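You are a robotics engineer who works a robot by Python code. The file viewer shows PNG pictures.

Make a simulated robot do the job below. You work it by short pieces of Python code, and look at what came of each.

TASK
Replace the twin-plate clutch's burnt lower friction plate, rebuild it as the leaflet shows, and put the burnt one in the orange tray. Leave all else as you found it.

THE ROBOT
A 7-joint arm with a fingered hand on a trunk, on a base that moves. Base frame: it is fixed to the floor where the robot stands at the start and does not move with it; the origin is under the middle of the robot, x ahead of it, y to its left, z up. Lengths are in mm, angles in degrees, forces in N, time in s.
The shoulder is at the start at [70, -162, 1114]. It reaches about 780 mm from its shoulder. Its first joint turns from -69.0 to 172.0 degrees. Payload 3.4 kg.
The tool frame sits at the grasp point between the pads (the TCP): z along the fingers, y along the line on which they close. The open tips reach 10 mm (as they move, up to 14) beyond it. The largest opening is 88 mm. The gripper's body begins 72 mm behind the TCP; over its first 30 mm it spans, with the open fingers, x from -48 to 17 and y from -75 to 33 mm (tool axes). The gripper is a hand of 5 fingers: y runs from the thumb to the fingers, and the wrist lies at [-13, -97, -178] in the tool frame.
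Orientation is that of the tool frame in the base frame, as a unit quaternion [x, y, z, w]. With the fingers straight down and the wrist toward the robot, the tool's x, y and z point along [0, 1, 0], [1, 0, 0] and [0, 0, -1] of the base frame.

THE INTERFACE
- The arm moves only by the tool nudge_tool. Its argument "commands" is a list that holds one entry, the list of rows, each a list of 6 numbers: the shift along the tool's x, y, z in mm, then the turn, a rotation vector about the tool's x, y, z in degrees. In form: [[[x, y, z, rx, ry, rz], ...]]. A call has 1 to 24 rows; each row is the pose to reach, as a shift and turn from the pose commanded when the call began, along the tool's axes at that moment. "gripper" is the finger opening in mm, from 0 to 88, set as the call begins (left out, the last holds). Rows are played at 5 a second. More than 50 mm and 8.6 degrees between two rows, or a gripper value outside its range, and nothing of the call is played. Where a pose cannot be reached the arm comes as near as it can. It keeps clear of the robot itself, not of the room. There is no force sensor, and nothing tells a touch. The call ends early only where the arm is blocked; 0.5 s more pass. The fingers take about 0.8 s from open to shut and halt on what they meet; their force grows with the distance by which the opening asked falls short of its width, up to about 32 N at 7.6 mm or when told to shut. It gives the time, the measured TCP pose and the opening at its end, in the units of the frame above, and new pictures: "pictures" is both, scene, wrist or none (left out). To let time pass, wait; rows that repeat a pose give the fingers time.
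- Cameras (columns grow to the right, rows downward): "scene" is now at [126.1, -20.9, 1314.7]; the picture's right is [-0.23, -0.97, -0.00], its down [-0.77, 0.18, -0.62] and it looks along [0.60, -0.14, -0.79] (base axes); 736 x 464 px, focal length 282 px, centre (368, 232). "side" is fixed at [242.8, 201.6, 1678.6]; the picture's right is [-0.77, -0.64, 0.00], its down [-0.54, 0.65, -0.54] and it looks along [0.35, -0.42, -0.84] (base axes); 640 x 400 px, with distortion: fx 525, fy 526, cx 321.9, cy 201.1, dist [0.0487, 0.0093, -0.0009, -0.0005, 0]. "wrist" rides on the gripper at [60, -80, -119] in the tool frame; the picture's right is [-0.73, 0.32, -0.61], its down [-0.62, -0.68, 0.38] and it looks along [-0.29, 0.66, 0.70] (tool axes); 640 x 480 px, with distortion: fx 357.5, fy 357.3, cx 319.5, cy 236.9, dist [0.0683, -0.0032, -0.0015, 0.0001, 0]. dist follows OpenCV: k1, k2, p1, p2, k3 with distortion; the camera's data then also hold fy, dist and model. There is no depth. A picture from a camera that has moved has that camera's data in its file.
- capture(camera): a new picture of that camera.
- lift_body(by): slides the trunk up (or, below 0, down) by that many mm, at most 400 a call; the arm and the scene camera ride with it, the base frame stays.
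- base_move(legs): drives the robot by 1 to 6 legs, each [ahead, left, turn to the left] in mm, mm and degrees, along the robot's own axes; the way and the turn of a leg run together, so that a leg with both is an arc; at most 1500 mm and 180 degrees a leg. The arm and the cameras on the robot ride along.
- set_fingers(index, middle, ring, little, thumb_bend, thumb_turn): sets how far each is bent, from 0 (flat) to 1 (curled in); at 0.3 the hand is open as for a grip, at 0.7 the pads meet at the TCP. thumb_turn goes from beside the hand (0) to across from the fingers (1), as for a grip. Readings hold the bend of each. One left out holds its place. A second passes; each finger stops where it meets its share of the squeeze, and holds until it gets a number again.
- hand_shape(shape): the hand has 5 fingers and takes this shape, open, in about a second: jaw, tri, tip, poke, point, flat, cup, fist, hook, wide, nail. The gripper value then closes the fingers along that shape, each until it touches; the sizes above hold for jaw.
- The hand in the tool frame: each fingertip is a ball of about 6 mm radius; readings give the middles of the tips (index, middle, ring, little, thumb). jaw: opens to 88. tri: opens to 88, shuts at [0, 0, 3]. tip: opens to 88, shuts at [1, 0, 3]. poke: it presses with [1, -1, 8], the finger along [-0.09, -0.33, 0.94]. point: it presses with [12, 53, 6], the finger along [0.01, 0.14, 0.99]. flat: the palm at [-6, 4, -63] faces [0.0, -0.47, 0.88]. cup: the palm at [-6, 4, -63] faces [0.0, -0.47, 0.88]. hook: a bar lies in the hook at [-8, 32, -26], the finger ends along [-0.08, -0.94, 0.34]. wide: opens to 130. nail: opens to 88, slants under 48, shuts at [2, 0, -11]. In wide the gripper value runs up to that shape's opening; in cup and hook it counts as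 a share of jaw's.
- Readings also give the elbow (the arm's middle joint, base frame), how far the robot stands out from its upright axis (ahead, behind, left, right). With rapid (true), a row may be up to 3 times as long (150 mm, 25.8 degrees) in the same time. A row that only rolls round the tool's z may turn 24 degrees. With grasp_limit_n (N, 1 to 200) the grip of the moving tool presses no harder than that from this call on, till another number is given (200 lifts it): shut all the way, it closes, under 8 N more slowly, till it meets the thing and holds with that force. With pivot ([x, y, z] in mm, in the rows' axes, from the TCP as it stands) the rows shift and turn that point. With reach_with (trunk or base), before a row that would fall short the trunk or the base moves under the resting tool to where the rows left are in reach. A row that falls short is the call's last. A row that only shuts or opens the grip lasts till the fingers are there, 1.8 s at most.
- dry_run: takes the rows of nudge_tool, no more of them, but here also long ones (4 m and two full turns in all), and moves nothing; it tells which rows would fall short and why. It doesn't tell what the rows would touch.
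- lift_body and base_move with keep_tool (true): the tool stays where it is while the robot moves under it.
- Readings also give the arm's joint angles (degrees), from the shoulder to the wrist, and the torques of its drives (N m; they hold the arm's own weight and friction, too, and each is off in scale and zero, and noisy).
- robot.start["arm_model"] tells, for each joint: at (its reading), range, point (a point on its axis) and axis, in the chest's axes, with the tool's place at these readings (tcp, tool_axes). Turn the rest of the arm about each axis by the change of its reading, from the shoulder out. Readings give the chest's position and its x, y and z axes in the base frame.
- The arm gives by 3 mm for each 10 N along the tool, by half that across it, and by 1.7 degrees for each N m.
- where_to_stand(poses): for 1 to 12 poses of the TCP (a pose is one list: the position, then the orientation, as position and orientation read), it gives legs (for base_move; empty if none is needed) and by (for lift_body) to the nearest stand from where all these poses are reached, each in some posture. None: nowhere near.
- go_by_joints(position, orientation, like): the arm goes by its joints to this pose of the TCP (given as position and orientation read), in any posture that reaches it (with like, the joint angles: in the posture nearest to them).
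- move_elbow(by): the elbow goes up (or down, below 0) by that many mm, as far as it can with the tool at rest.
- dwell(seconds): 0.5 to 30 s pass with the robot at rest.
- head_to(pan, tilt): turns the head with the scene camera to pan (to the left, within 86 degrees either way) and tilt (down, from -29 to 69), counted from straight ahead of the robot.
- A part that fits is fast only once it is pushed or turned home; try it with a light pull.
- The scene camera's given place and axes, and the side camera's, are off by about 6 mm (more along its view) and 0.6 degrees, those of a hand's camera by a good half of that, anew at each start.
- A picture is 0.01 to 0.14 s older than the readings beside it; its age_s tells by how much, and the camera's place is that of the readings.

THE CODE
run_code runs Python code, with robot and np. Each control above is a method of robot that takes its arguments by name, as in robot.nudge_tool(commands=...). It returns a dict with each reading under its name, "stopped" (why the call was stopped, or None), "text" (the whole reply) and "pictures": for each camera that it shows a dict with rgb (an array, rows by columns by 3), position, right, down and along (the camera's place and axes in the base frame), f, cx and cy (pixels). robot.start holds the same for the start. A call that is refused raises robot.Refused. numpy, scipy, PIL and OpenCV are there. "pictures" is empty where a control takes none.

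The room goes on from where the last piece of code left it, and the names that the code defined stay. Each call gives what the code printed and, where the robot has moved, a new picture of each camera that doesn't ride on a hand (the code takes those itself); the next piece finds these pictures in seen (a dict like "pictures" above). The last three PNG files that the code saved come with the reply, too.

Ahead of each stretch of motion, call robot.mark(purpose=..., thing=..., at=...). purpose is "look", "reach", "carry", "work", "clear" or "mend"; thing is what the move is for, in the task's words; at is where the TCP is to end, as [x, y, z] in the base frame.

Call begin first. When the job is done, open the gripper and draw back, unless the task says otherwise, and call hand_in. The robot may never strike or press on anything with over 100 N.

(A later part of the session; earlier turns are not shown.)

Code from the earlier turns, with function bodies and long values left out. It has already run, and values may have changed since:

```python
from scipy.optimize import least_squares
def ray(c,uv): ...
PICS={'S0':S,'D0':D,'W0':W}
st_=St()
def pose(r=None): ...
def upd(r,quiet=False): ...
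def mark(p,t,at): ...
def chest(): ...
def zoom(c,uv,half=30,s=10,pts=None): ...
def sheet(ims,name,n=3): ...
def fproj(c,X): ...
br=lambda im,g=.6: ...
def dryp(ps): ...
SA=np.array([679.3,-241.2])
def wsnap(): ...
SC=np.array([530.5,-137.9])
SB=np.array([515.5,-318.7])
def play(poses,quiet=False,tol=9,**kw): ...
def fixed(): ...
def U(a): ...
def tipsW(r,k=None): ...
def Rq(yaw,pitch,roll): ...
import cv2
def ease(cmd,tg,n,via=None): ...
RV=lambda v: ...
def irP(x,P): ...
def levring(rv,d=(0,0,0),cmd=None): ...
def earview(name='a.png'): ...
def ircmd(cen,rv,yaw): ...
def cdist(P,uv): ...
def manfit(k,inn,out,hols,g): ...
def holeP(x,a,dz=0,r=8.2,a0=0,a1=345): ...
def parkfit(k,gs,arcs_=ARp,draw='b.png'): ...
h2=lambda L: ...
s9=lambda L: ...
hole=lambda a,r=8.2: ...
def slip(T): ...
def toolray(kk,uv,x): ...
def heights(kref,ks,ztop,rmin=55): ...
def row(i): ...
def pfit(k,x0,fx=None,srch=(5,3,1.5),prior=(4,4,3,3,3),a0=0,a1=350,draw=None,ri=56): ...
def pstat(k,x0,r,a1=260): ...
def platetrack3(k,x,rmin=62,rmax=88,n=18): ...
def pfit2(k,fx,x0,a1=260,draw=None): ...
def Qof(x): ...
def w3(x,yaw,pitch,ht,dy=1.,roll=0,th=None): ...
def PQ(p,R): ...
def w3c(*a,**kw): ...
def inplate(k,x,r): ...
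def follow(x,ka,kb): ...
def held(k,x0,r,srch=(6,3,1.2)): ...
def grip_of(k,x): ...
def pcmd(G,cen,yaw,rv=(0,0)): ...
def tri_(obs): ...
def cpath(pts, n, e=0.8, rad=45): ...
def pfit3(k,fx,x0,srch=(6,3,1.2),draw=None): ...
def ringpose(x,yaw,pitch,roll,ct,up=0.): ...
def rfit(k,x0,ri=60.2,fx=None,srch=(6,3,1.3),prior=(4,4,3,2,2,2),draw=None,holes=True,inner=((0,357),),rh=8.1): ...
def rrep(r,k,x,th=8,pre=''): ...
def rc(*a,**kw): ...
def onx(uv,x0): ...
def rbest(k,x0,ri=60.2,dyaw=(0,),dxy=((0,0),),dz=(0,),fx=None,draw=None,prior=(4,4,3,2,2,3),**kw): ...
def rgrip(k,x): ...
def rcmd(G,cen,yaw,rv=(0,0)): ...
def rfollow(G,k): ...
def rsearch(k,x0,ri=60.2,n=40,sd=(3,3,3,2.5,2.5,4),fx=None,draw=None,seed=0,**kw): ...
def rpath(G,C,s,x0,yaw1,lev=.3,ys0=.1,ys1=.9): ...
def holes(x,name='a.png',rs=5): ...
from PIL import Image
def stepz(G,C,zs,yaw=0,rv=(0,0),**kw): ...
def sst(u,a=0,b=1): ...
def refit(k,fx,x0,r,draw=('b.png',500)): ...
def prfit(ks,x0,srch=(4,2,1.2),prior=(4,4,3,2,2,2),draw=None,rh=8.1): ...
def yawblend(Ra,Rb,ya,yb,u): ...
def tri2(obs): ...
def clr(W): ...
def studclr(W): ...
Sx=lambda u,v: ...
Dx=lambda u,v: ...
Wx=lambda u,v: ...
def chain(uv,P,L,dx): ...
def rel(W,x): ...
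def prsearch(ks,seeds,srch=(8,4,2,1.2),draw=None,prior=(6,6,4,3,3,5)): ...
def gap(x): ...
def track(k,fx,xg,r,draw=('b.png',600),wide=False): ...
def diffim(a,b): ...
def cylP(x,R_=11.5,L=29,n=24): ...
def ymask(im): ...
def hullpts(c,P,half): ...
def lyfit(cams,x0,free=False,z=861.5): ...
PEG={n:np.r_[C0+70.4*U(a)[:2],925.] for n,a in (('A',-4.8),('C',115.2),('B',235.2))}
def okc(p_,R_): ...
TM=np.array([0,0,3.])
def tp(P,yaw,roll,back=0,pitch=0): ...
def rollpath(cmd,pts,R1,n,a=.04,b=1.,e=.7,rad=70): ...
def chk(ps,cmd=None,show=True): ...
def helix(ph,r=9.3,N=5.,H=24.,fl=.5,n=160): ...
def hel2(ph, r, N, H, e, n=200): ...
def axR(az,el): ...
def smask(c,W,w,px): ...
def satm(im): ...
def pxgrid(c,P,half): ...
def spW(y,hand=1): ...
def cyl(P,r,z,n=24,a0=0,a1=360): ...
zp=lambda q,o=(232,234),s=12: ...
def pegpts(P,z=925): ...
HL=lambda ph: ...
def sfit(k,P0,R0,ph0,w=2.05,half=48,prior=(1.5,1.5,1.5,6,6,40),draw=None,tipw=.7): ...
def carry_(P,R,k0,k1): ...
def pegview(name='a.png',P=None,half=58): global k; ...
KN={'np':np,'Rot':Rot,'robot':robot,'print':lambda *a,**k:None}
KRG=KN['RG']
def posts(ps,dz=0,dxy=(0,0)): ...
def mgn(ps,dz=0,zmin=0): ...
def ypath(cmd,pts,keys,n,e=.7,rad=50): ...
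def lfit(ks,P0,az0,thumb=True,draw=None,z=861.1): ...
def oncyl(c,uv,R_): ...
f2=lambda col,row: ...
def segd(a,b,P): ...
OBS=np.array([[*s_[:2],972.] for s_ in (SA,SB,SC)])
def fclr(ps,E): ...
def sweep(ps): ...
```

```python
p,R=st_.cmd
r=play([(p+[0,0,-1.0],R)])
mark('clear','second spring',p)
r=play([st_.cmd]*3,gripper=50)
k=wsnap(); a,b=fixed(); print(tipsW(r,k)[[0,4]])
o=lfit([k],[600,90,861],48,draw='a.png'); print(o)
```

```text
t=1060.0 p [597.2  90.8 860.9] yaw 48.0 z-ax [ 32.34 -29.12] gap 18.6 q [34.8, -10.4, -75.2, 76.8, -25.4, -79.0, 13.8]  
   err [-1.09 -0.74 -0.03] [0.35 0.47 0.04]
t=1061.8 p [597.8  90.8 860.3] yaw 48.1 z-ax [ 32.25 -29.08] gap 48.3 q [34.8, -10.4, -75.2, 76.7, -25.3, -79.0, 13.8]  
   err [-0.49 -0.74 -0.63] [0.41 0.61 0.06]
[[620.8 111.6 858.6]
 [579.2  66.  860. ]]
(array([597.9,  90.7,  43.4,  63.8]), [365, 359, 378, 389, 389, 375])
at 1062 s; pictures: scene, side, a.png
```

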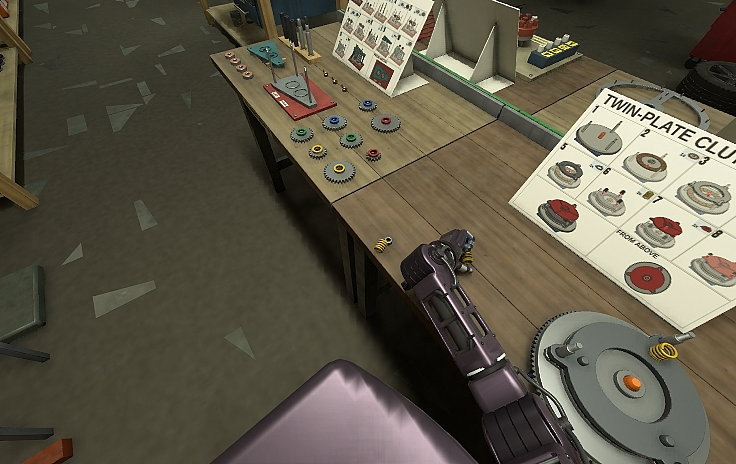

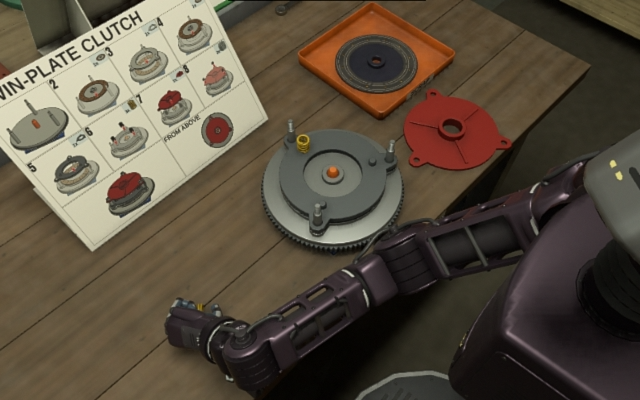

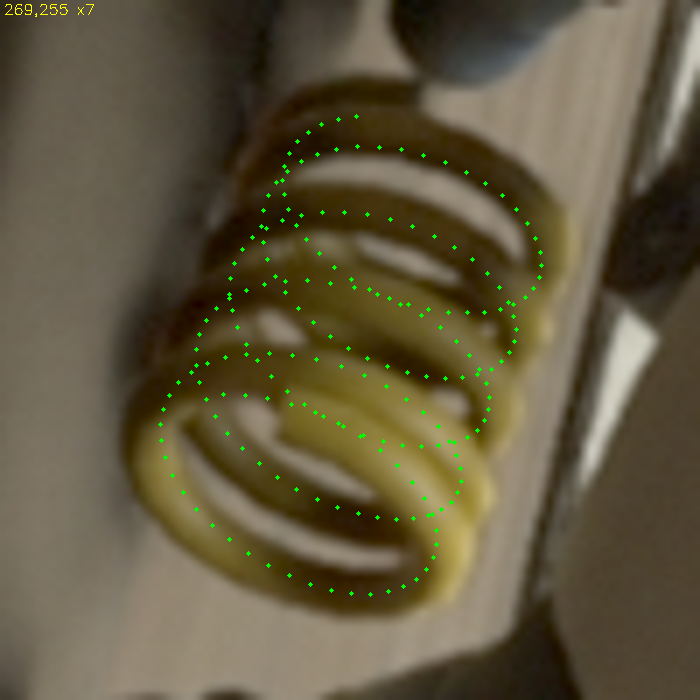

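```python
S3=np.array([598.2,90.7,861.1])
def turnposes(u): return tp(S3+[0,0,-1+10*np.sin(np.pi*min(u,1))**.7 if u<1 else -1]-3*u*np.r_[U(224)[:2],0]*0,48+86*u,-50+10*min(1,u*1.6))
ps=[turnposes(u) for u in np.linspace(0,.52,8)[1:]]; print(chk(ps)); t=dryp(ps); print(t.split('fingertips')[0])
mark('reach','second spring',turnposes(1)[0])
if t.startswith('every'):
    r=play(ps); print(r['elbow'],fclr(st_.cmd,np.array(r['elbow']))); sweep(st_.cmd)
```

```text
[596.  92. 866.] 5 6.5 cam [445. 102. 899.] stud 196 zmin 864
[596.  92. 868.] 2 6.5 cam [445.  85. 904.] stud 195 zmin 866
[596.  92. 870.] 2 6.5 cam [448.  67. 908.] stud 194 zmin 867
[596.  91. 871.] 1 6.5 cam [452.  50. 912.] stud 194 zmin 869
[596.  91. 872.] 1 6.5 cam [458.  34. 915.] stud 194 zmin 869
[596.  91. 872.] 1 6.5 cam [466.  19. 919.] stud 195 zmin 870
[596.  91. 872.] 0 6.5 cam [476.   5. 921.] stud 196 zmin 870
[5.1 6.5]
every row is in reach

t=1063.8 p [596.6  90.8 873. ] yaw 93.0 z-ax [37.7   2.21] gap 48.3 q [53.0, 12.1, -87.3, 93.9, 18.1, -43.8, -9.1]  
   err [0.39 0.19 0.67] [0.34 0.47 0.23]
[434.1, -265.1, 1043.7] 85.34706955142816
  942 mg13 c128 | 944 mg8 c133 | 949 mg3 c136 | 1222 mg5 c132 | 1205 mg10 c127 | 1186 mg16 c121 | 1166 mg22 c114 | 1144 mg28 c107 | 1122 mg32 c100 | 1099 mg33 c94 | 1077 mg35 c89 | 1055 mg35 c86 | 1034 mg35 c85 | 1014 mg34 c87 | 996 mg32 c90 | 980 mg30 c96 | 967 mg28 c102 | 956 mg25 c109 | 949 mg21 c116 | 944 mg17 c123
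at 1064 s; pictures: scene, side
```

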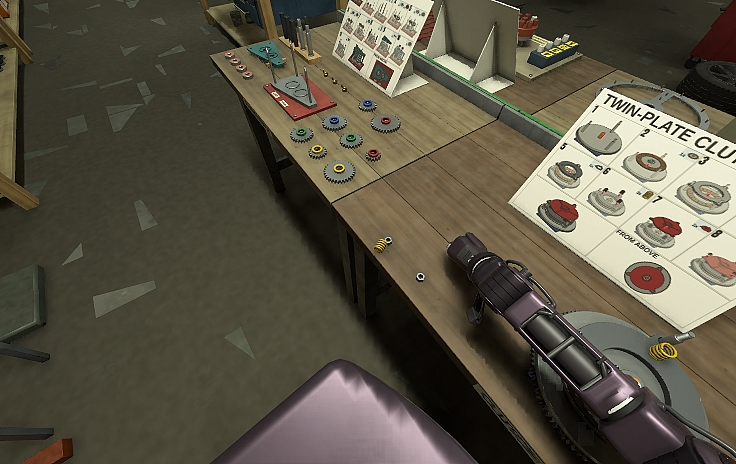

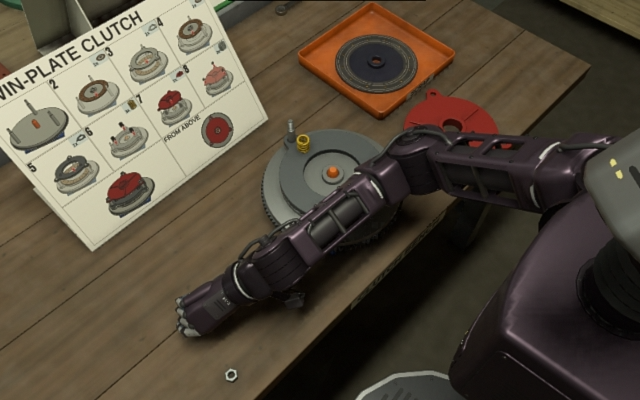

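```python
r=upd(robot.move_elbow(by=70)); print(r['elbow'],pose()[0]-st_.cmd[0])
ps=[turnposes(u) for u in np.linspace(.52,1,7)[1:]]; ps[-1]=(ps[-1][0]+[0,0,3],ps[-1][1]); print(chk(ps)); t=dryp(ps); print(t.split('fingertips')[0])
if t.startswith('every') and r['elbow'][2]>1090:
    r=play(ps); print(r['elbow'],fclr(st_.cmd,np.array(r['elbow'])))
    k=wsnap(); print(tipsW(r,k)[[0,4]]); o=lfit([k],S3,44,draw='a.png'); print(o)
```

```text
t=1064.9 p [597.  91. 873.] yaw 92.8 z-ax [37.74  2.07] gap 48.3 q [70.3, 9.5, -109.7, 93.9, 11.4, -38.5, 20.7]  
[475.7, -253.0, 1113.8] [0.79 0.39 0.67]
[596.  90. 872.] 0 7.0 cam [489.  -9. 924.] stud 198 zmin 870
[596.  90. 871.] 1 6.9 cam [502. -21. 924.] stud 200 zmin 869
[596.  90. 870.] 1 6.9 cam [516. -32. 923.] stud 203 zmin 868
[597.  90. 868.] 2 6.9 cam [531. -41. 921.] stud 205 zmin 866
[597.  90. 866.] 2 6.9 cam [547. -48. 919.] stud 206 zmin 864
[597.  89. 865.] 1 6.9 cam [564. -53. 918.] stud 204 zmin 863
[2.2 7. ]
every row is in reach

t=1066.9 p [597.5  89.5 867. ] yaw 133.8 z-ax [26.22 25.79] gap 48.3 q [85.9, 2.7, -134.1, 74.1, 20.0, 19.6, 9.7]  
   err [0.69 0.14 1.6 ] [ 0.39  0.47 -0.2 ]
[495.8, -222.4, 1185.4] 97.7120305470799
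[[576.6 112.4 862.8]
 [619.4  67.9 863.4]]
(array([597.8,  87.1,  49.4, 118. ]), [288, 268, 265, 274, 289, 288])
at 1067 s; pictures: scene, side, a.png
```

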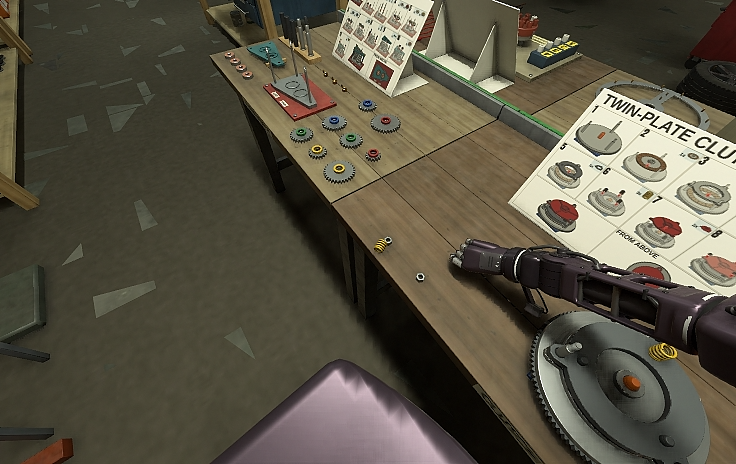

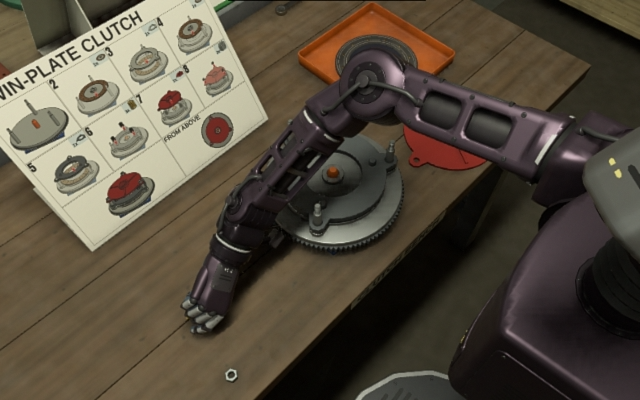

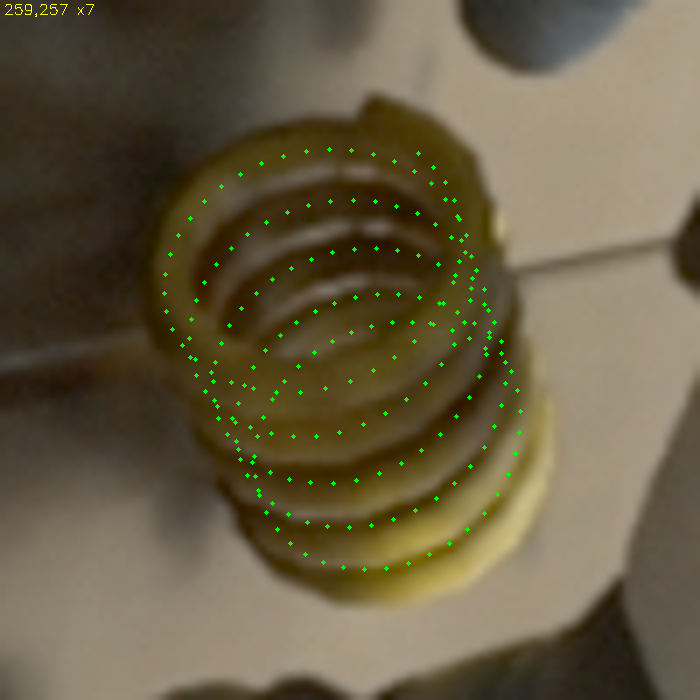

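```python
p,R=st_.cmd; R1=Rq(137,0,-40)
tg=(p+[-1.4,-1.7,-1.9],R1)
r=play([tg],gripper=32)
r=play([tg]*2,gripper=14,grasp_limit_n=10); print(r['fingertips'])
k=wsnap(); print(k,tipsW(r,k)[[0,4]]); c=PICS[k]; cb=dict(c); cb['rgb']=br(c['rgb'],.5)
sheet([np.rot90(zoom(cb,(310,310),80,5))],'a.png',1)
```

```text
t=1067.6 p [594.3  87.  864.1] yaw 136.9 z-ax [24.75 27.21] gap 37.6 q [85.5, 2.8, -133.6, 72.6, 15.0, 23.0, 12.4]  
   err [-1.11 -0.66  0.6 ] [ 0.42  0.55 -0.11]
t=1069.2 p [594.2  86.8 864.4] yaw 136.9 z-ax [24.75 27.21] gap 19.9 q [85.6, 2.8, -133.6, 72.7, 15.1, 23.0, 12.4]  
   err [-1.21 -0.86  0.9 ] [ 0.42  0.55 -0.11]
[[0.1, 16.0, 3.0], [-7.1, -3.8, -45.9], [-20.5, -5.8, -50.8], [-30.1, -6.6, -55.3], [0.1, -14.4, 2.8]]
W518 [[583.6  99.6 861.5]
 [605.7  78.8 861.3]]
at 1069 s; pictures: scene, side, a.png
```

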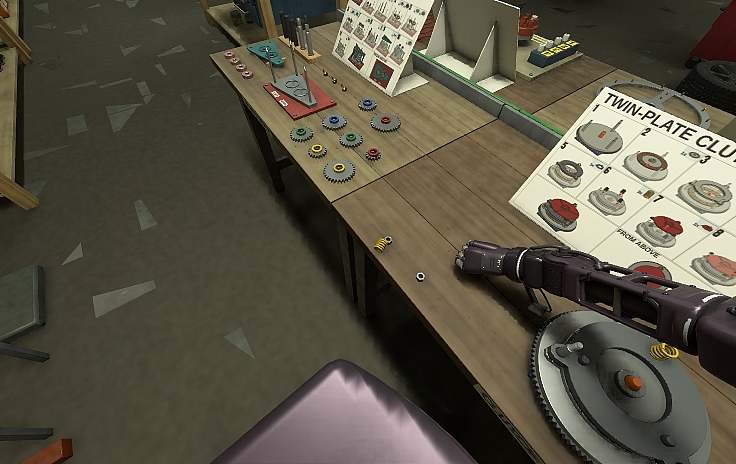

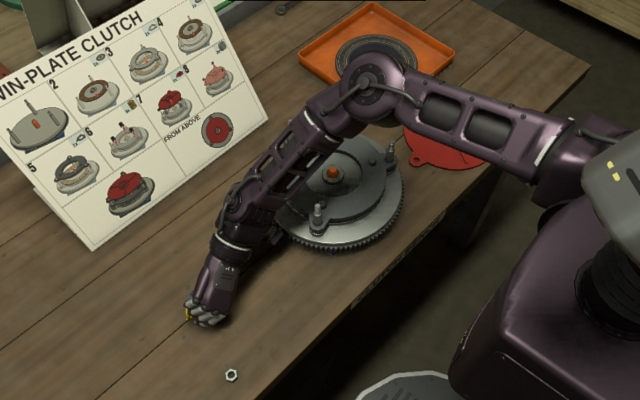

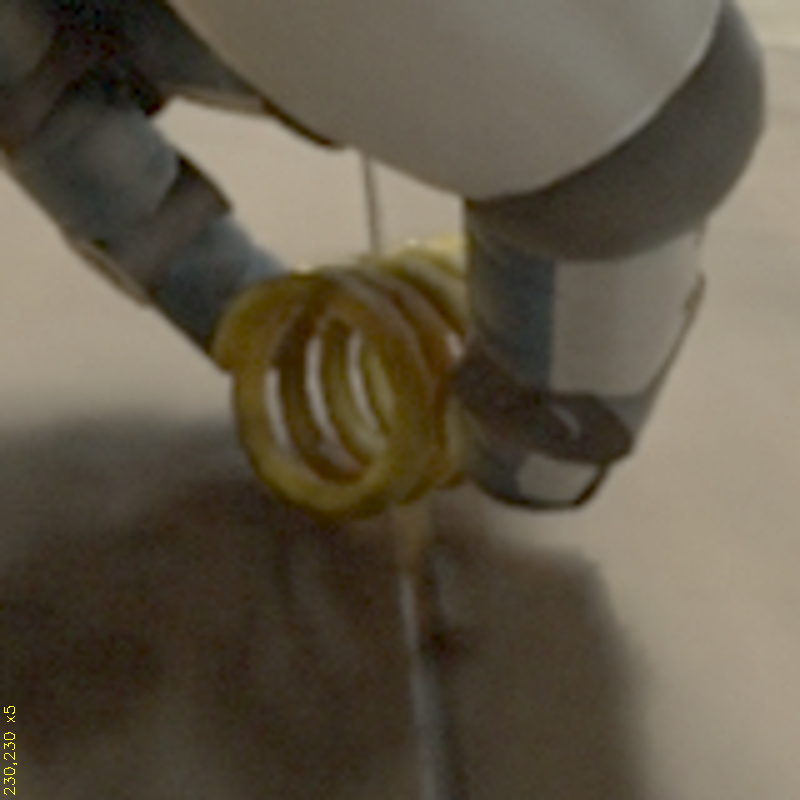

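```python
p0=st_.cmd[0]; tg=tp(PEG['C']+[0,0,40],35,49)
ps=ypath(st_.cmd,[p0+[0,-10,120],[585,-110,1005],tg[0]+[6,0,30],tg[0]],[(0,137,-40),(.06,137,-40),(.3,108,-12),(.6,65,25),(.88,35,49),(1,35,49)],28,e=.6,rad=60)
print(chk(ps)); print(dryp(ps[:24])); print(dryp(ps[4:]))
```

```text
[595.  87. 870.] 6 0.0 cam [570. -57. 922.] stud 198 zmin 867
[595.  86. 878.] 8 0.0 cam [570. -58. 930.] stud 198 zmin 875
[595.  86. 887.] 9 0.0 cam [570. -58. 940.] stud 197 zmin 885
[595.  85. 898.] 11 1.2 cam [569. -58. 952.] stud 197 zmin 895
[595.  84. 910.] 12 3.4 cam [565. -56. 969.] stud 197 zmin 907
[595.  83. 923.] 13 5.6 cam [558. -52. 990.] stud 199 zmin 920
[595.  81. 937.] 14 7.5 cam [ 551.  -46. 1015.] stud 201 zmin 934
[595.  76. 951.] 15 8.8 cam [ 545.  -41. 1040.] stud 201 zmin 948
[595.  69. 965.] 16 8.9 cam [ 541.  -39. 1064.] stud 193 zmin 962
[594.  57. 976.] 16 8.0 cam [ 539.  -42. 1083.] stud 180 zmin 973
[593.  42. 985.] 17 8.4 cam [ 539.  -48. 1099.] stud 165 zmin 982
[593.  26. 989.] 17 9.0 cam [ 540.  -57. 1110.] stud 149 zmin 986
[592.   8. 991.] 18 9.2 cam [ 542.  -68. 1117.] stud 132 zmin 988
[591.  -9. 993.] 18 9.1 cam [ 545.  -82. 1123.] stud 116 zmin 991
[590. -27. 995.] 18 8.7 cam [ 548.  -97. 1128.] stud 100 zmin 993
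[589. -44. 997.] 18 7.9 cam [ 551. -115. 1131.] stud 85 zmin 995
[588. -61. 999.] 17 7.6 cam [ 552. -133. 1133.] stud 71 zmin 997
[ 587.  -78. 1001.] 17 8.1 cam [ 553. -153. 1133.] stud 59 zmin 999
[ 585.  -94. 1003.] 16 7.8 cam [ 552. -172. 1133.] stud 48 zmin 1000
[ 581. -110. 1003.] 16 6.7 cam [ 547. -191. 1131.] stud 37 zmin 1001
[ 575. -124. 1003.] 15 5.1 cam [ 540. -208. 1128.] stud 29 zmin 1001
[ 569. -136. 1001.] 14 3.2 cam [ 533. -223. 1125.] stud 22 zmin 999
[ 562. -147. 1000.] 13 1.1 cam [ 526. -234. 1123.] stud 20 zmin 998
[ 556. -157.  996.] 12 0.0 cam [ 519. -244. 1119.] stud 21 zmin 994
[ 551. -163.  989.] 11 0.0 cam [ 514. -250. 1112.] stud 21 zmin 987
[ 547. -166.  981.] 9 0.0 cam [ 511. -253. 1104.] stud 21 zmin 979
[ 545. -167.  973.] 8 0.0 cam [ 509. -254. 1096.] stud 19 zmin 971
[ 544. -167.  967.] 6 0.0 cam [ 507. -255. 1090.] stud 18 zmin 965
[17.6  9.2]
every row is in reach
fingertips at the last pose, as now bent (base frame): [[569.0, -146.0, 994.0], [577.0, -191.0, 1021.0], [582.0, -203.0, 1013.0], [587.0, -212.0, 1010.0], [544.0, -164.0, 995.0]]
every row is in reach
fingertips at the last pose, as now bent (base frame): [[556.0, -157.0, 965.0], [565.0, -202.0, 992.0], [570.0, -214.0, 985.0], [575.0, -223.0, 981.0], [531.0, -175.0, 966.0]]
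at 1069 s; pictures: scene, side
```

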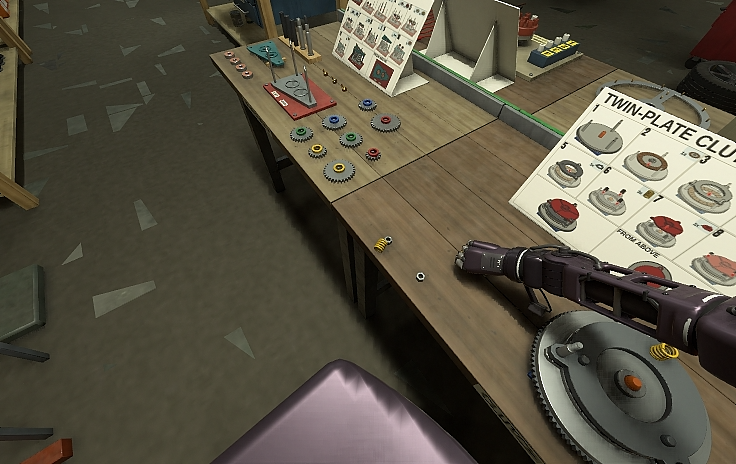

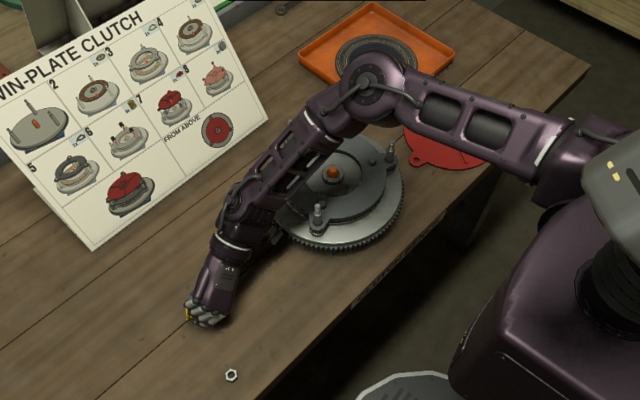

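```python
ps=ypath(st_.cmd,[p0+[0,-10,120],[585,-110,1005],tg[0]+[6,0,30],tg[0]],[(0,137,-40),(.04,137,-40),(.3,108,-12),(.6,67,23),(.9,35,49),(1,35,49)],30,e=.6,rad=60)
print(chk(ps,show=False))
mark('carry','second spring',tg[0]); r=play(ps[:6]); k=wsnap(); print(k,r['fingertips'])
sheet([np.rot90(br(zoom(PICS[kk],(310,310),80,4),.55)) for kk in ('W518',k)],'a.png',2); psB=ps; print(dryp(ps[6:]))
```

```text
[16.5  8.1]
t=1070.9 p [596.3  81.9 917.9] yaw 129.9 z-ax [23.42 20.26] gap 19.2 q [96.9, 2.0, -135.9, 81.2, 13.6, 18.8, 30.7]  
   err [ 0.89 -1.26  0.39] [ 0.21  0.73 -0.16]
W519 [[0.1, 16.0, 3.0], [-6.6, -1.7, -48.2], [-21.1, -4.9, -52.5], [-31.5, -6.1, -57.4], [0.1, -15.3, 2.9]]
every row is in reach
fingertips at the last pose, as now bent (base frame): [[556.0, -157.0, 965.0], [567.0, -202.0, 993.0], [571.0, -215.0, 986.0], [577.0, -224.0, 982.0], [531.0, -174.0, 966.0]]
at 1071 s; pictures: scene, side, a.png
```

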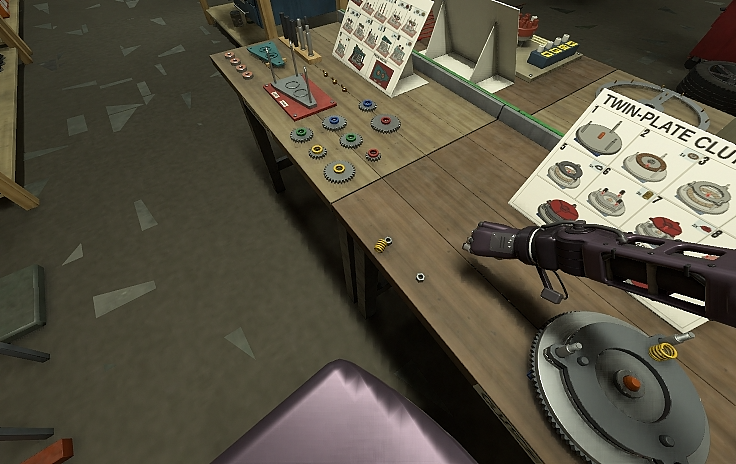

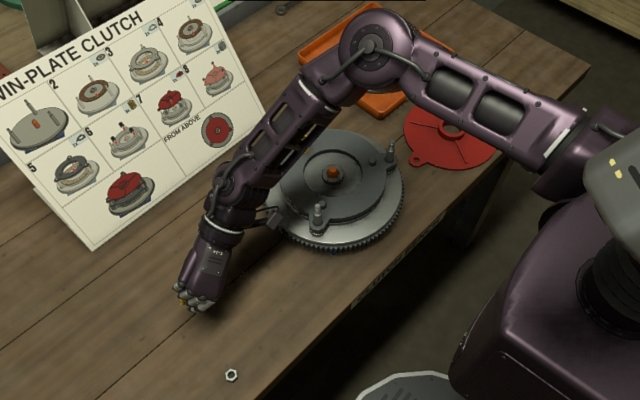

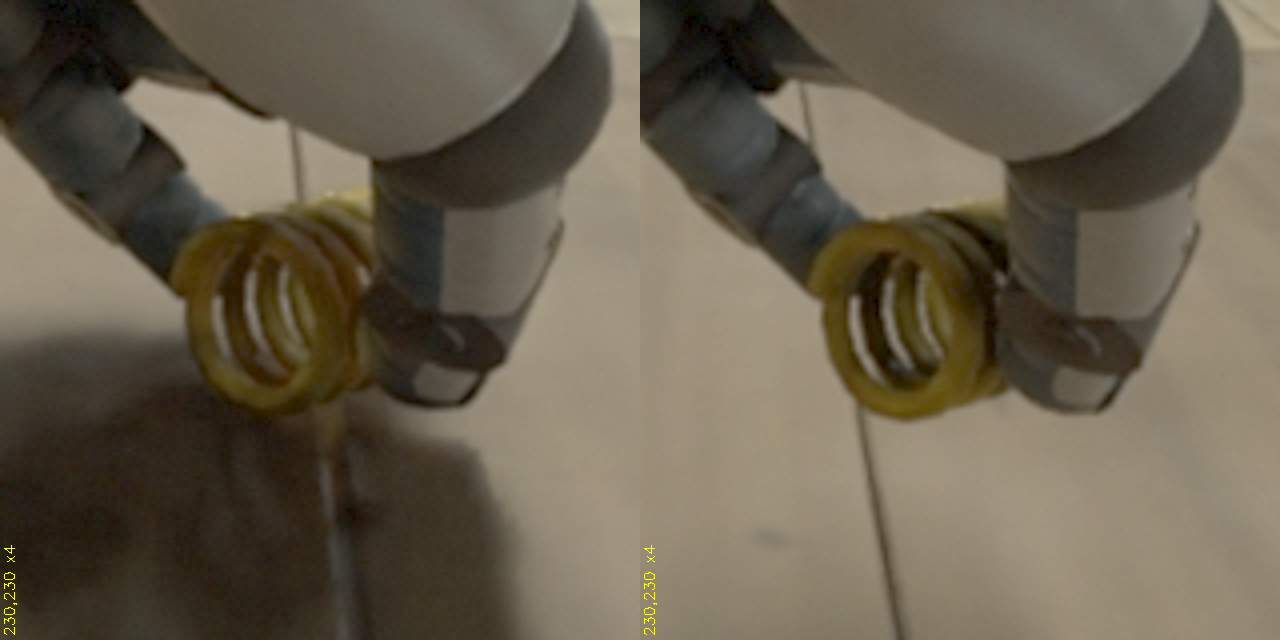

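```python
r=play(psB[6:]); print(r['fingertips'],r['elbow'])
k=wsnap(); a,b=fixed(); c=PICS[k]; Image.fromarray(br(c['rgb'],.7)).resize((1280,960),Image.BICUBIC).save('c.png')
P=PEG['C']
sheet([zoom(PICS[b],fproj(PICS[b],(P+[0,0,20])[None])[0],28,12,fproj(PICS[b],pegpts(P))),zoom(PICS[a],fproj(PICS[a],(P+[0,0,20])[None])[0],28,12,fproj(PICS[a],pegpts(P)))],'a.png',2); print(k,a,b,tipsW(r,k)[[0,4]])
```

```text
t=1076.2 p [ 544.2 -167.3  967.7] yaw 35.2 z-ax [-25.26  35.36] gap 20.0 q [97.0, 54.5, -132.8, 101.4, -2.7, 28.3, 132.6]  
   err [0.24 0.01 0.73] [0.   0.55 0.16]
[[0.1, 16.0, 3.0], [-6.6, -1.7, -48.2], [-20.7, -3.4, -53.3], [-31.5, -6.1, -57.4], [-0.5, -15.4, 2.7]] [383.8, -467.7, 1234.3]
W520 S185 D185 [[ 553.7 -157.4  966. ]
 [ 528.3 -175.9  966. ]]
at 1076 s; pictures: scene, side, c.png, a.png
```

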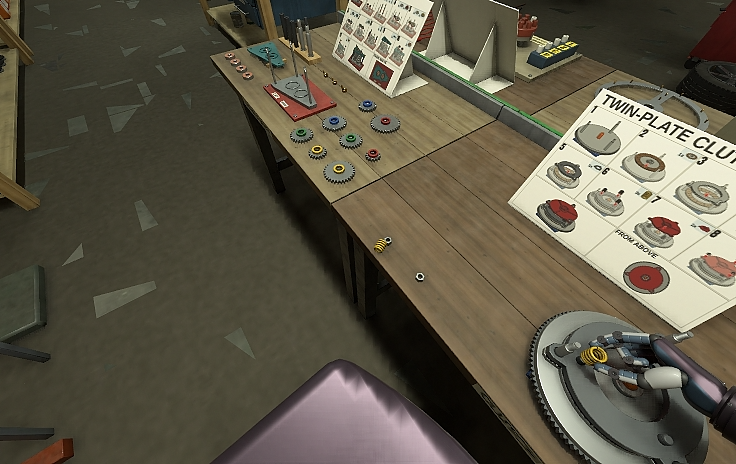

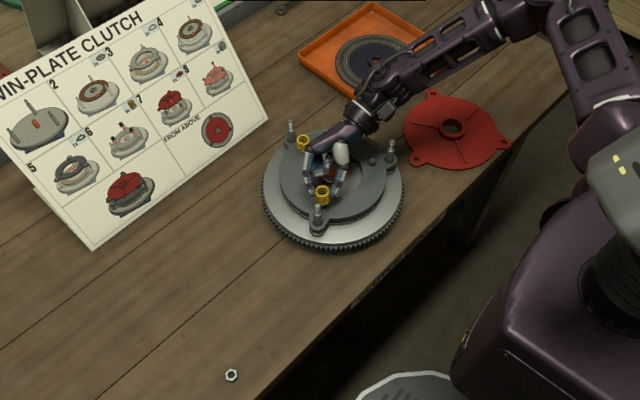

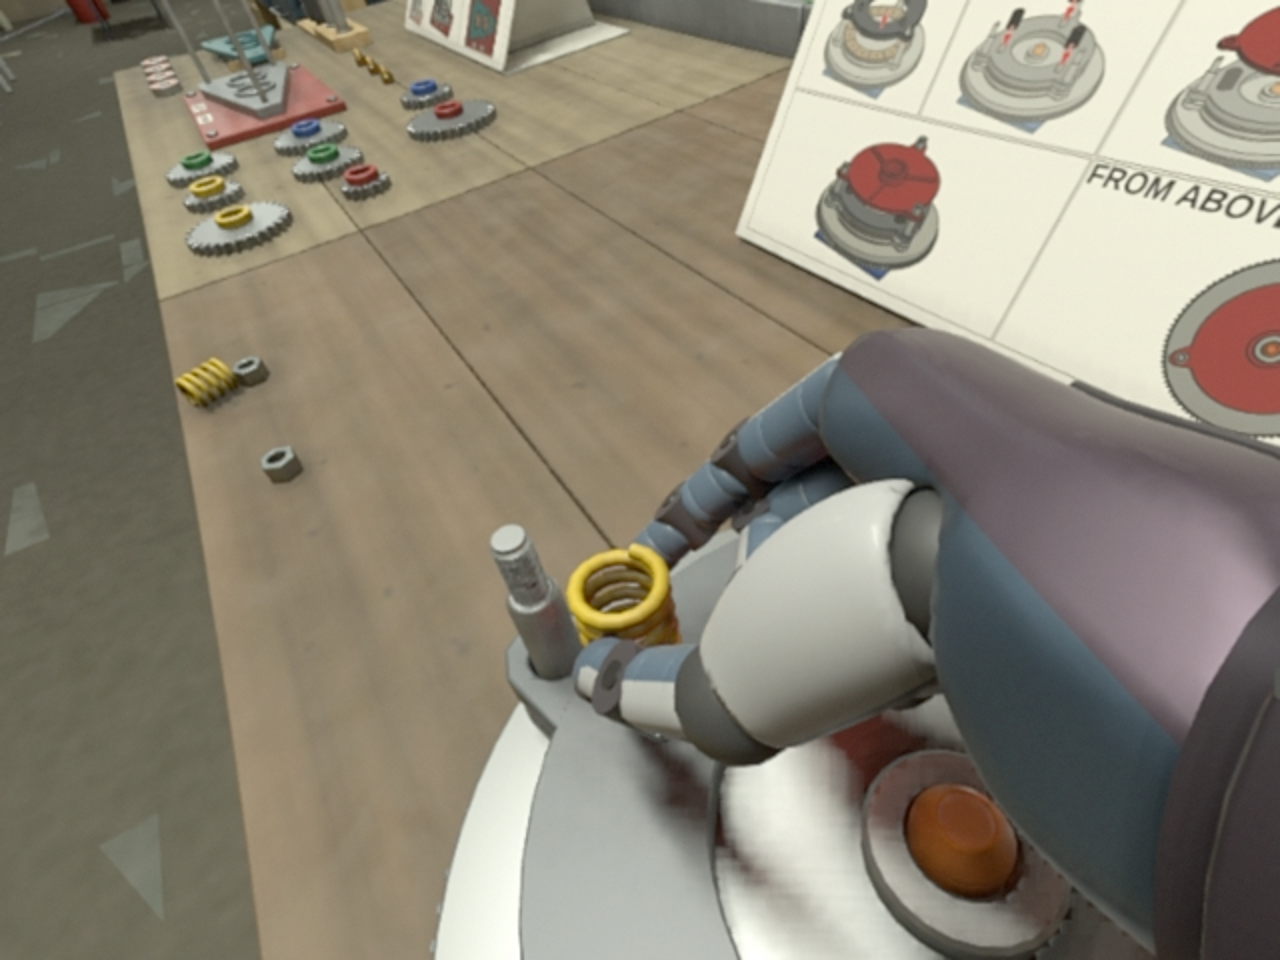

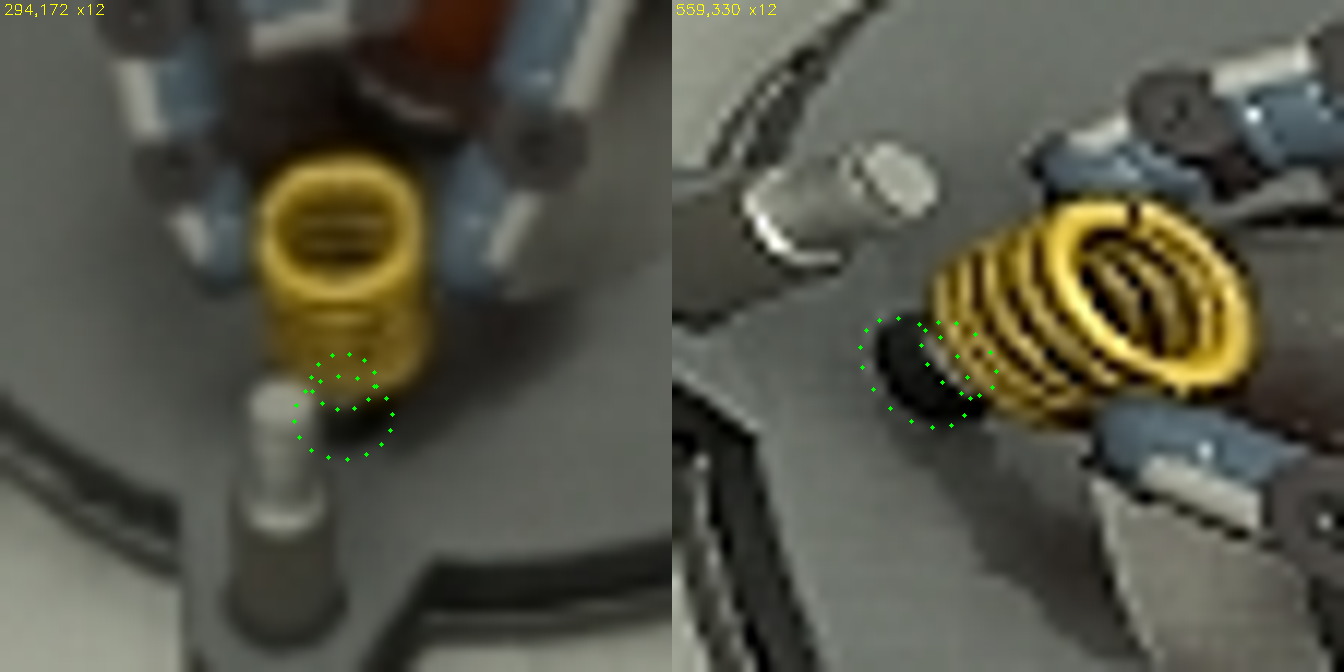

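```python
c=PICS[k]; T=tipsW(st_.r,k)[[0,4]].mean(0)
x,info=prfit([k],np.array([574.3,-231.8,925.5,0,0,0.3]),srch=(6,3,1.5),prior=(4,4,3,.4,.4,1.),draw=('b.png',900)); print(x,info)
peg=irP(x,np.array([[*(73.5*U(115.2)[:2]),0]]))[0]; print('peg',peg)
Pd=T+[0,0,-4]; R0s=axR(0,89.99)
best=min((sfit(k,Pd,R0s,ph) for ph in (0,90,180,270)),key=lambda o:o[4]); oS=sfit(k,best[0],best[1],best[2],draw='a.png'); print(oS[0],oS[1][:,2]*57.3,oS[2:])
print('bottom',oS[0]-13.5*oS[1][:,2])
```

```text
[ 572.13 -233.14  927.89    0.29   -0.03   -0.15] 7:0.26 0 3:0.13 0 0 5:0.13 0
peg [ 541.   -166.56  928.22]
[ 539.52 -166.64  963.62] [ 5.51 12.67 55.61] (np.float64(200.93126674743672), array([ 540.98, -166.64,  966.  ]), np.float64(45.697514338424845))
bottom [ 538.22 -169.62  950.52]
at 1076 s; pictures: b.png, a.png
```

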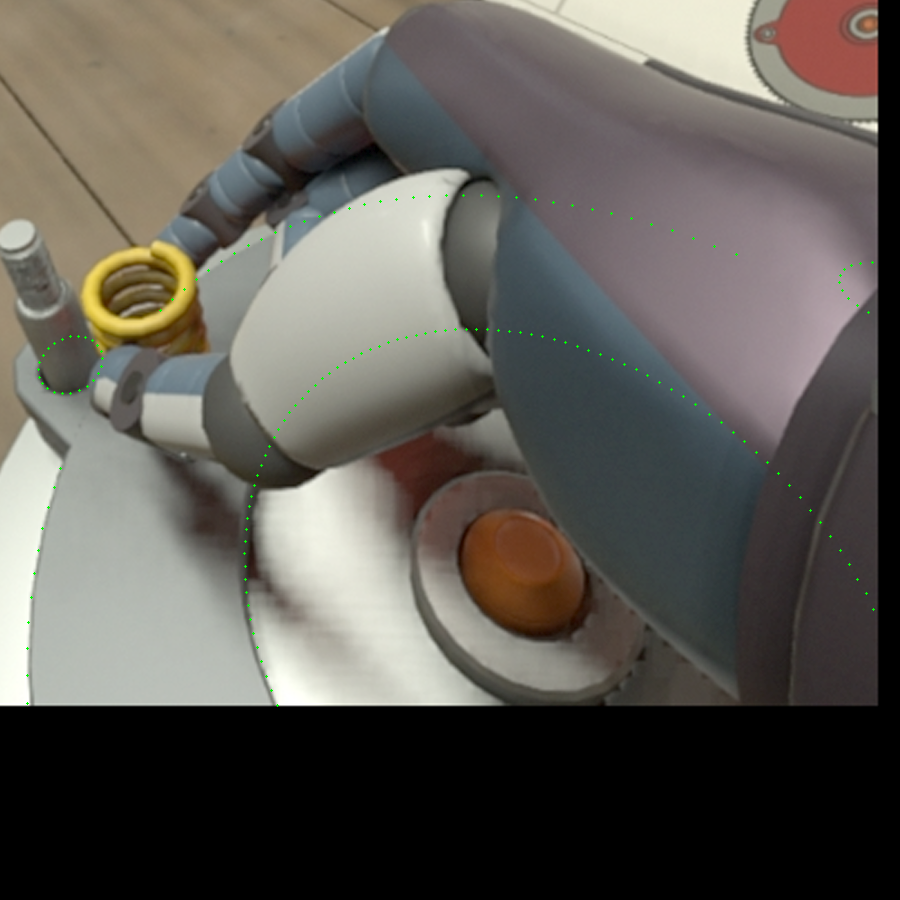

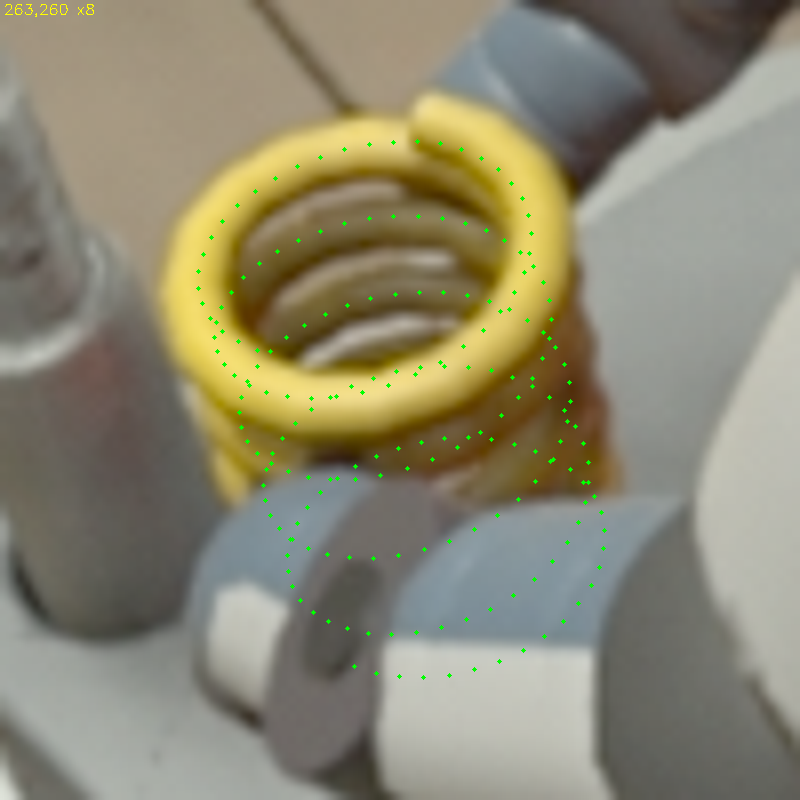

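```python
def shiftcam(c,Pw,uv):
    """copy of the camera, moved sideways so that Pw projects to uv"""
    cc=dict(c); v=ray(c,uv); d=np.array(Pw,float)-c['position']; cc['position']=c['position']+(d-v*(d@v)); return cc
def sfit3(cams,P0,R0,phs=(0,90,180,270),draw=None,tips=None,prior=(3,3,3,8,8)):
    data=[]
    for kk,c in cams:
        d=(np.array(P0)-c['position'])@c['along']; half=int(24*c['f']/d*1.15)+3; px=pxgrid(c,P0,half); M=satm(c['rgb'])[px[:,1],px[:,0]]
        pc,Rcp=pose(); T=np.array(st_.r['fingertips'])[[0,4]]@Rcp.T+pc
        for t_ in T:
            if (t_-P0)@(c['position']-P0)/np.linalg.norm(c['position']-P0)>3:
                th=np.array([t_+Rcp@np.array([0,0,-s]) for s in np.linspace(0,35,15)]); keep=smask(c,th,8.5,px)<.01; px,M=px[keep],M[keep]
        data.append((c,px,M,.5 if kk[0]=='W' else 1.2))
    def Wof(y): return HL(y[5])@(R0@RV([y[3],y[4],0])).T+P0+y[:3]
    res=lambda y:np.concatenate([(smask(c,Wof(y),2.05,px)-M)*w for c,px,M,w in data]+[y[:5]/np.array(prior)])
    o=min((least_squares(res,[0,0,0,0,0,ph],x_scale=[1,1,1,3,3,30],loss='soft_l1',f_scale=.4,max_nfev=40) for ph in phs),key=lambda o:o.cost); y=o.x
    if draw:
        ims=[]
        for c,px,M,w in data:
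            cb=dict(c); cb['rgb']=br(c['rgb'],.7); half=50 if c['rgb'].shape[0]==480 else (20 if c['rgb'].shape[0]==464 else 14); im=zoom(cb,fproj(c,Wof(y)).mean(0),half,700//half//2,fproj(c,Wof(y))); ims.append(cv2.resize(im,(600,600)))
        sheet(ims,draw,len(ims))
    Rr=R0@RV([y[3],y[4],0]); P=P0+y[:3]; print('centre',np.round(P,1),'axis',np.round(Rr[:2,2]*57.3*np.sign(Rr[2,2]),1),'bottom',np.round(P-13.5*Rr[:,2]*np.sign(Rr[2,2]),1),'ph',round(y[5]),'cost',round(o.cost))
    return P,Rr,y[5]
SCt=np.array([*SC[:2],975.5])
uvW=np.array([509,540])/2-.25; uvD=np.array([294,172])+(np.array([280,405])+.5)/12-.5; uvS=np.array([559,330])+(np.array([896-672,178])+.5)/12-.5
cams=[]
for kk,uv in ((k,uvW),(b,uvD),(a,uvS)):
    cc=shiftcam(PICS[kk],SCt,uv); print(kk,cc['position']-PICS[kk]['position']); cams.append((kk,cc))
o3=sfit3(cams,np.array([542.,-166,962]),R0s,draw='a.png')
ims=[]
for kk,cc in cams[1:]:
    cb=dict(cc); cb['rgb']=br(cc['rgb'],.6); ims.append(zoom(cb,fproj(cc,(PEG['C']+[0,0,10])[None])[0],15,22,fproj(cc,pegpts(PEG['C'],926))))
sheet(ims,'b.png',2)
```

```text
W520 [ 2.27 -0.51 -0.06]
D185 [ 0.19 -0.48  0.3 ]
S185 [ 0.36 -0.28  0.32]
centre [ 542.2 -165.1  962.9] axis [7.  6.9] bottom [ 540.6 -166.7  949.6] ph 1 cost 86
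at 1076 s; pictures: a.png, b.png
```

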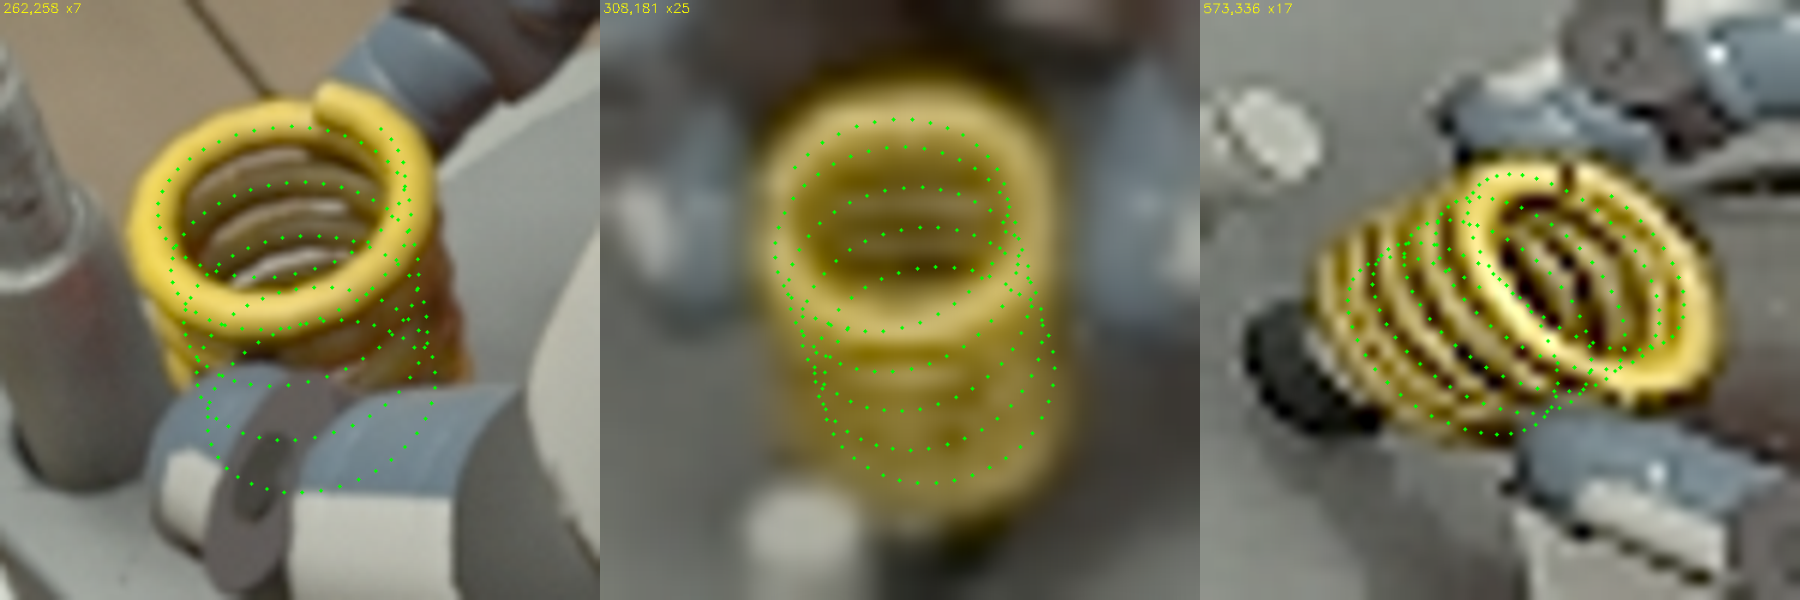

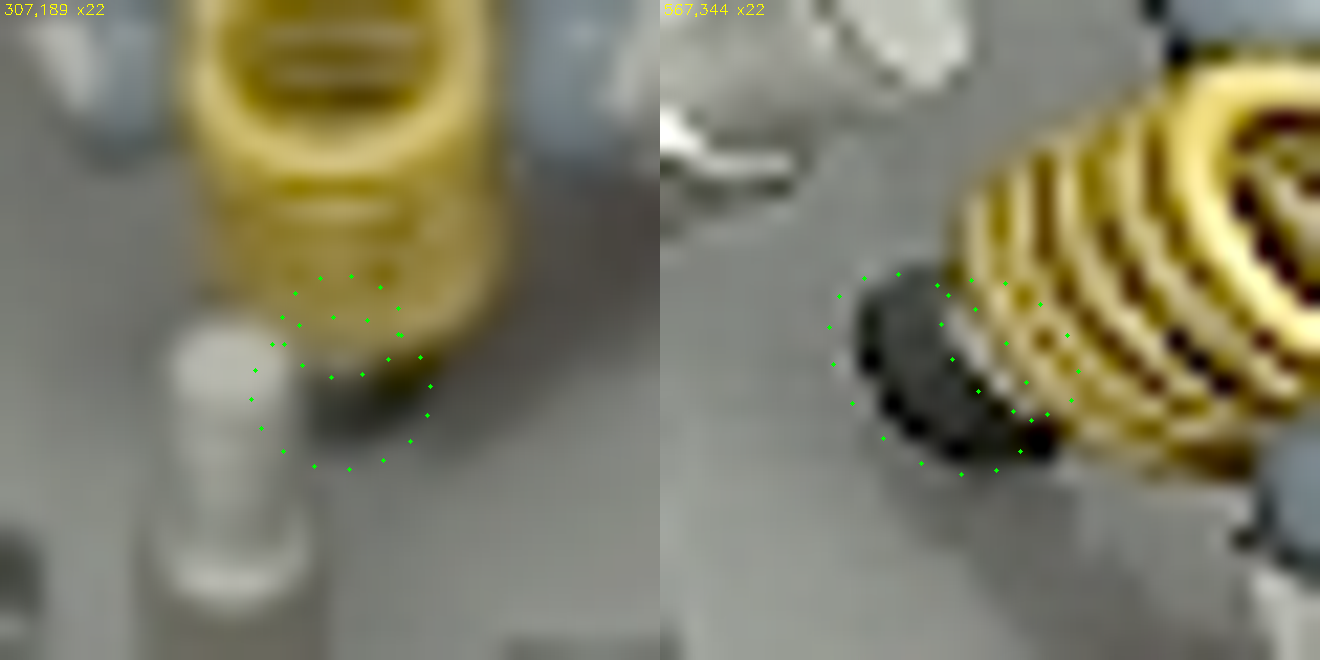

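```python
p,R=st_.cmd; mid=p+R@TM
tg=tp(mid+[1.3,0,-11],35,49,pitch=-4)
r=play(ease(st_.cmd,tg,4))
def three(P,name='a.png',z=926.5):
    global k,a,b
    k=wsnap(); a,b=fixed(); ims=[]
    for kk,half in ((k,60),(b,20),(a,24)):
        c=PICS[kk]; cb=dict(c); cb['rgb']=br(c['rgb'],.65); ims.append(cv2.resize(zoom(cb,fproj(c,(np.array(P)+[0,0,18])[None])[0],half,600//(2*half),fproj(c,pegpts(P,z))),(600,600)))
    sheet(ims,name,3); print(k,a,b,tipsW(st_.r,k)[[0,4]].mean(0))
three(PEG['C'])
```

```text
t=1077.5 p [ 544.9 -168.9  956.4] yaw 34.8 z-ax [-22.85  37.15] gap 19.1 q [90.6, 56.4, -127.4, 100.5, -1.1, 27.9, 125.8]  
   err [-0.24 -1.51  0.44] [ 0.21  0.5  -0.2 ]
W521 S186 D186 [ 543.5  -166.75  954.65]
at 1078 s; pictures: scene, side, a.png
```

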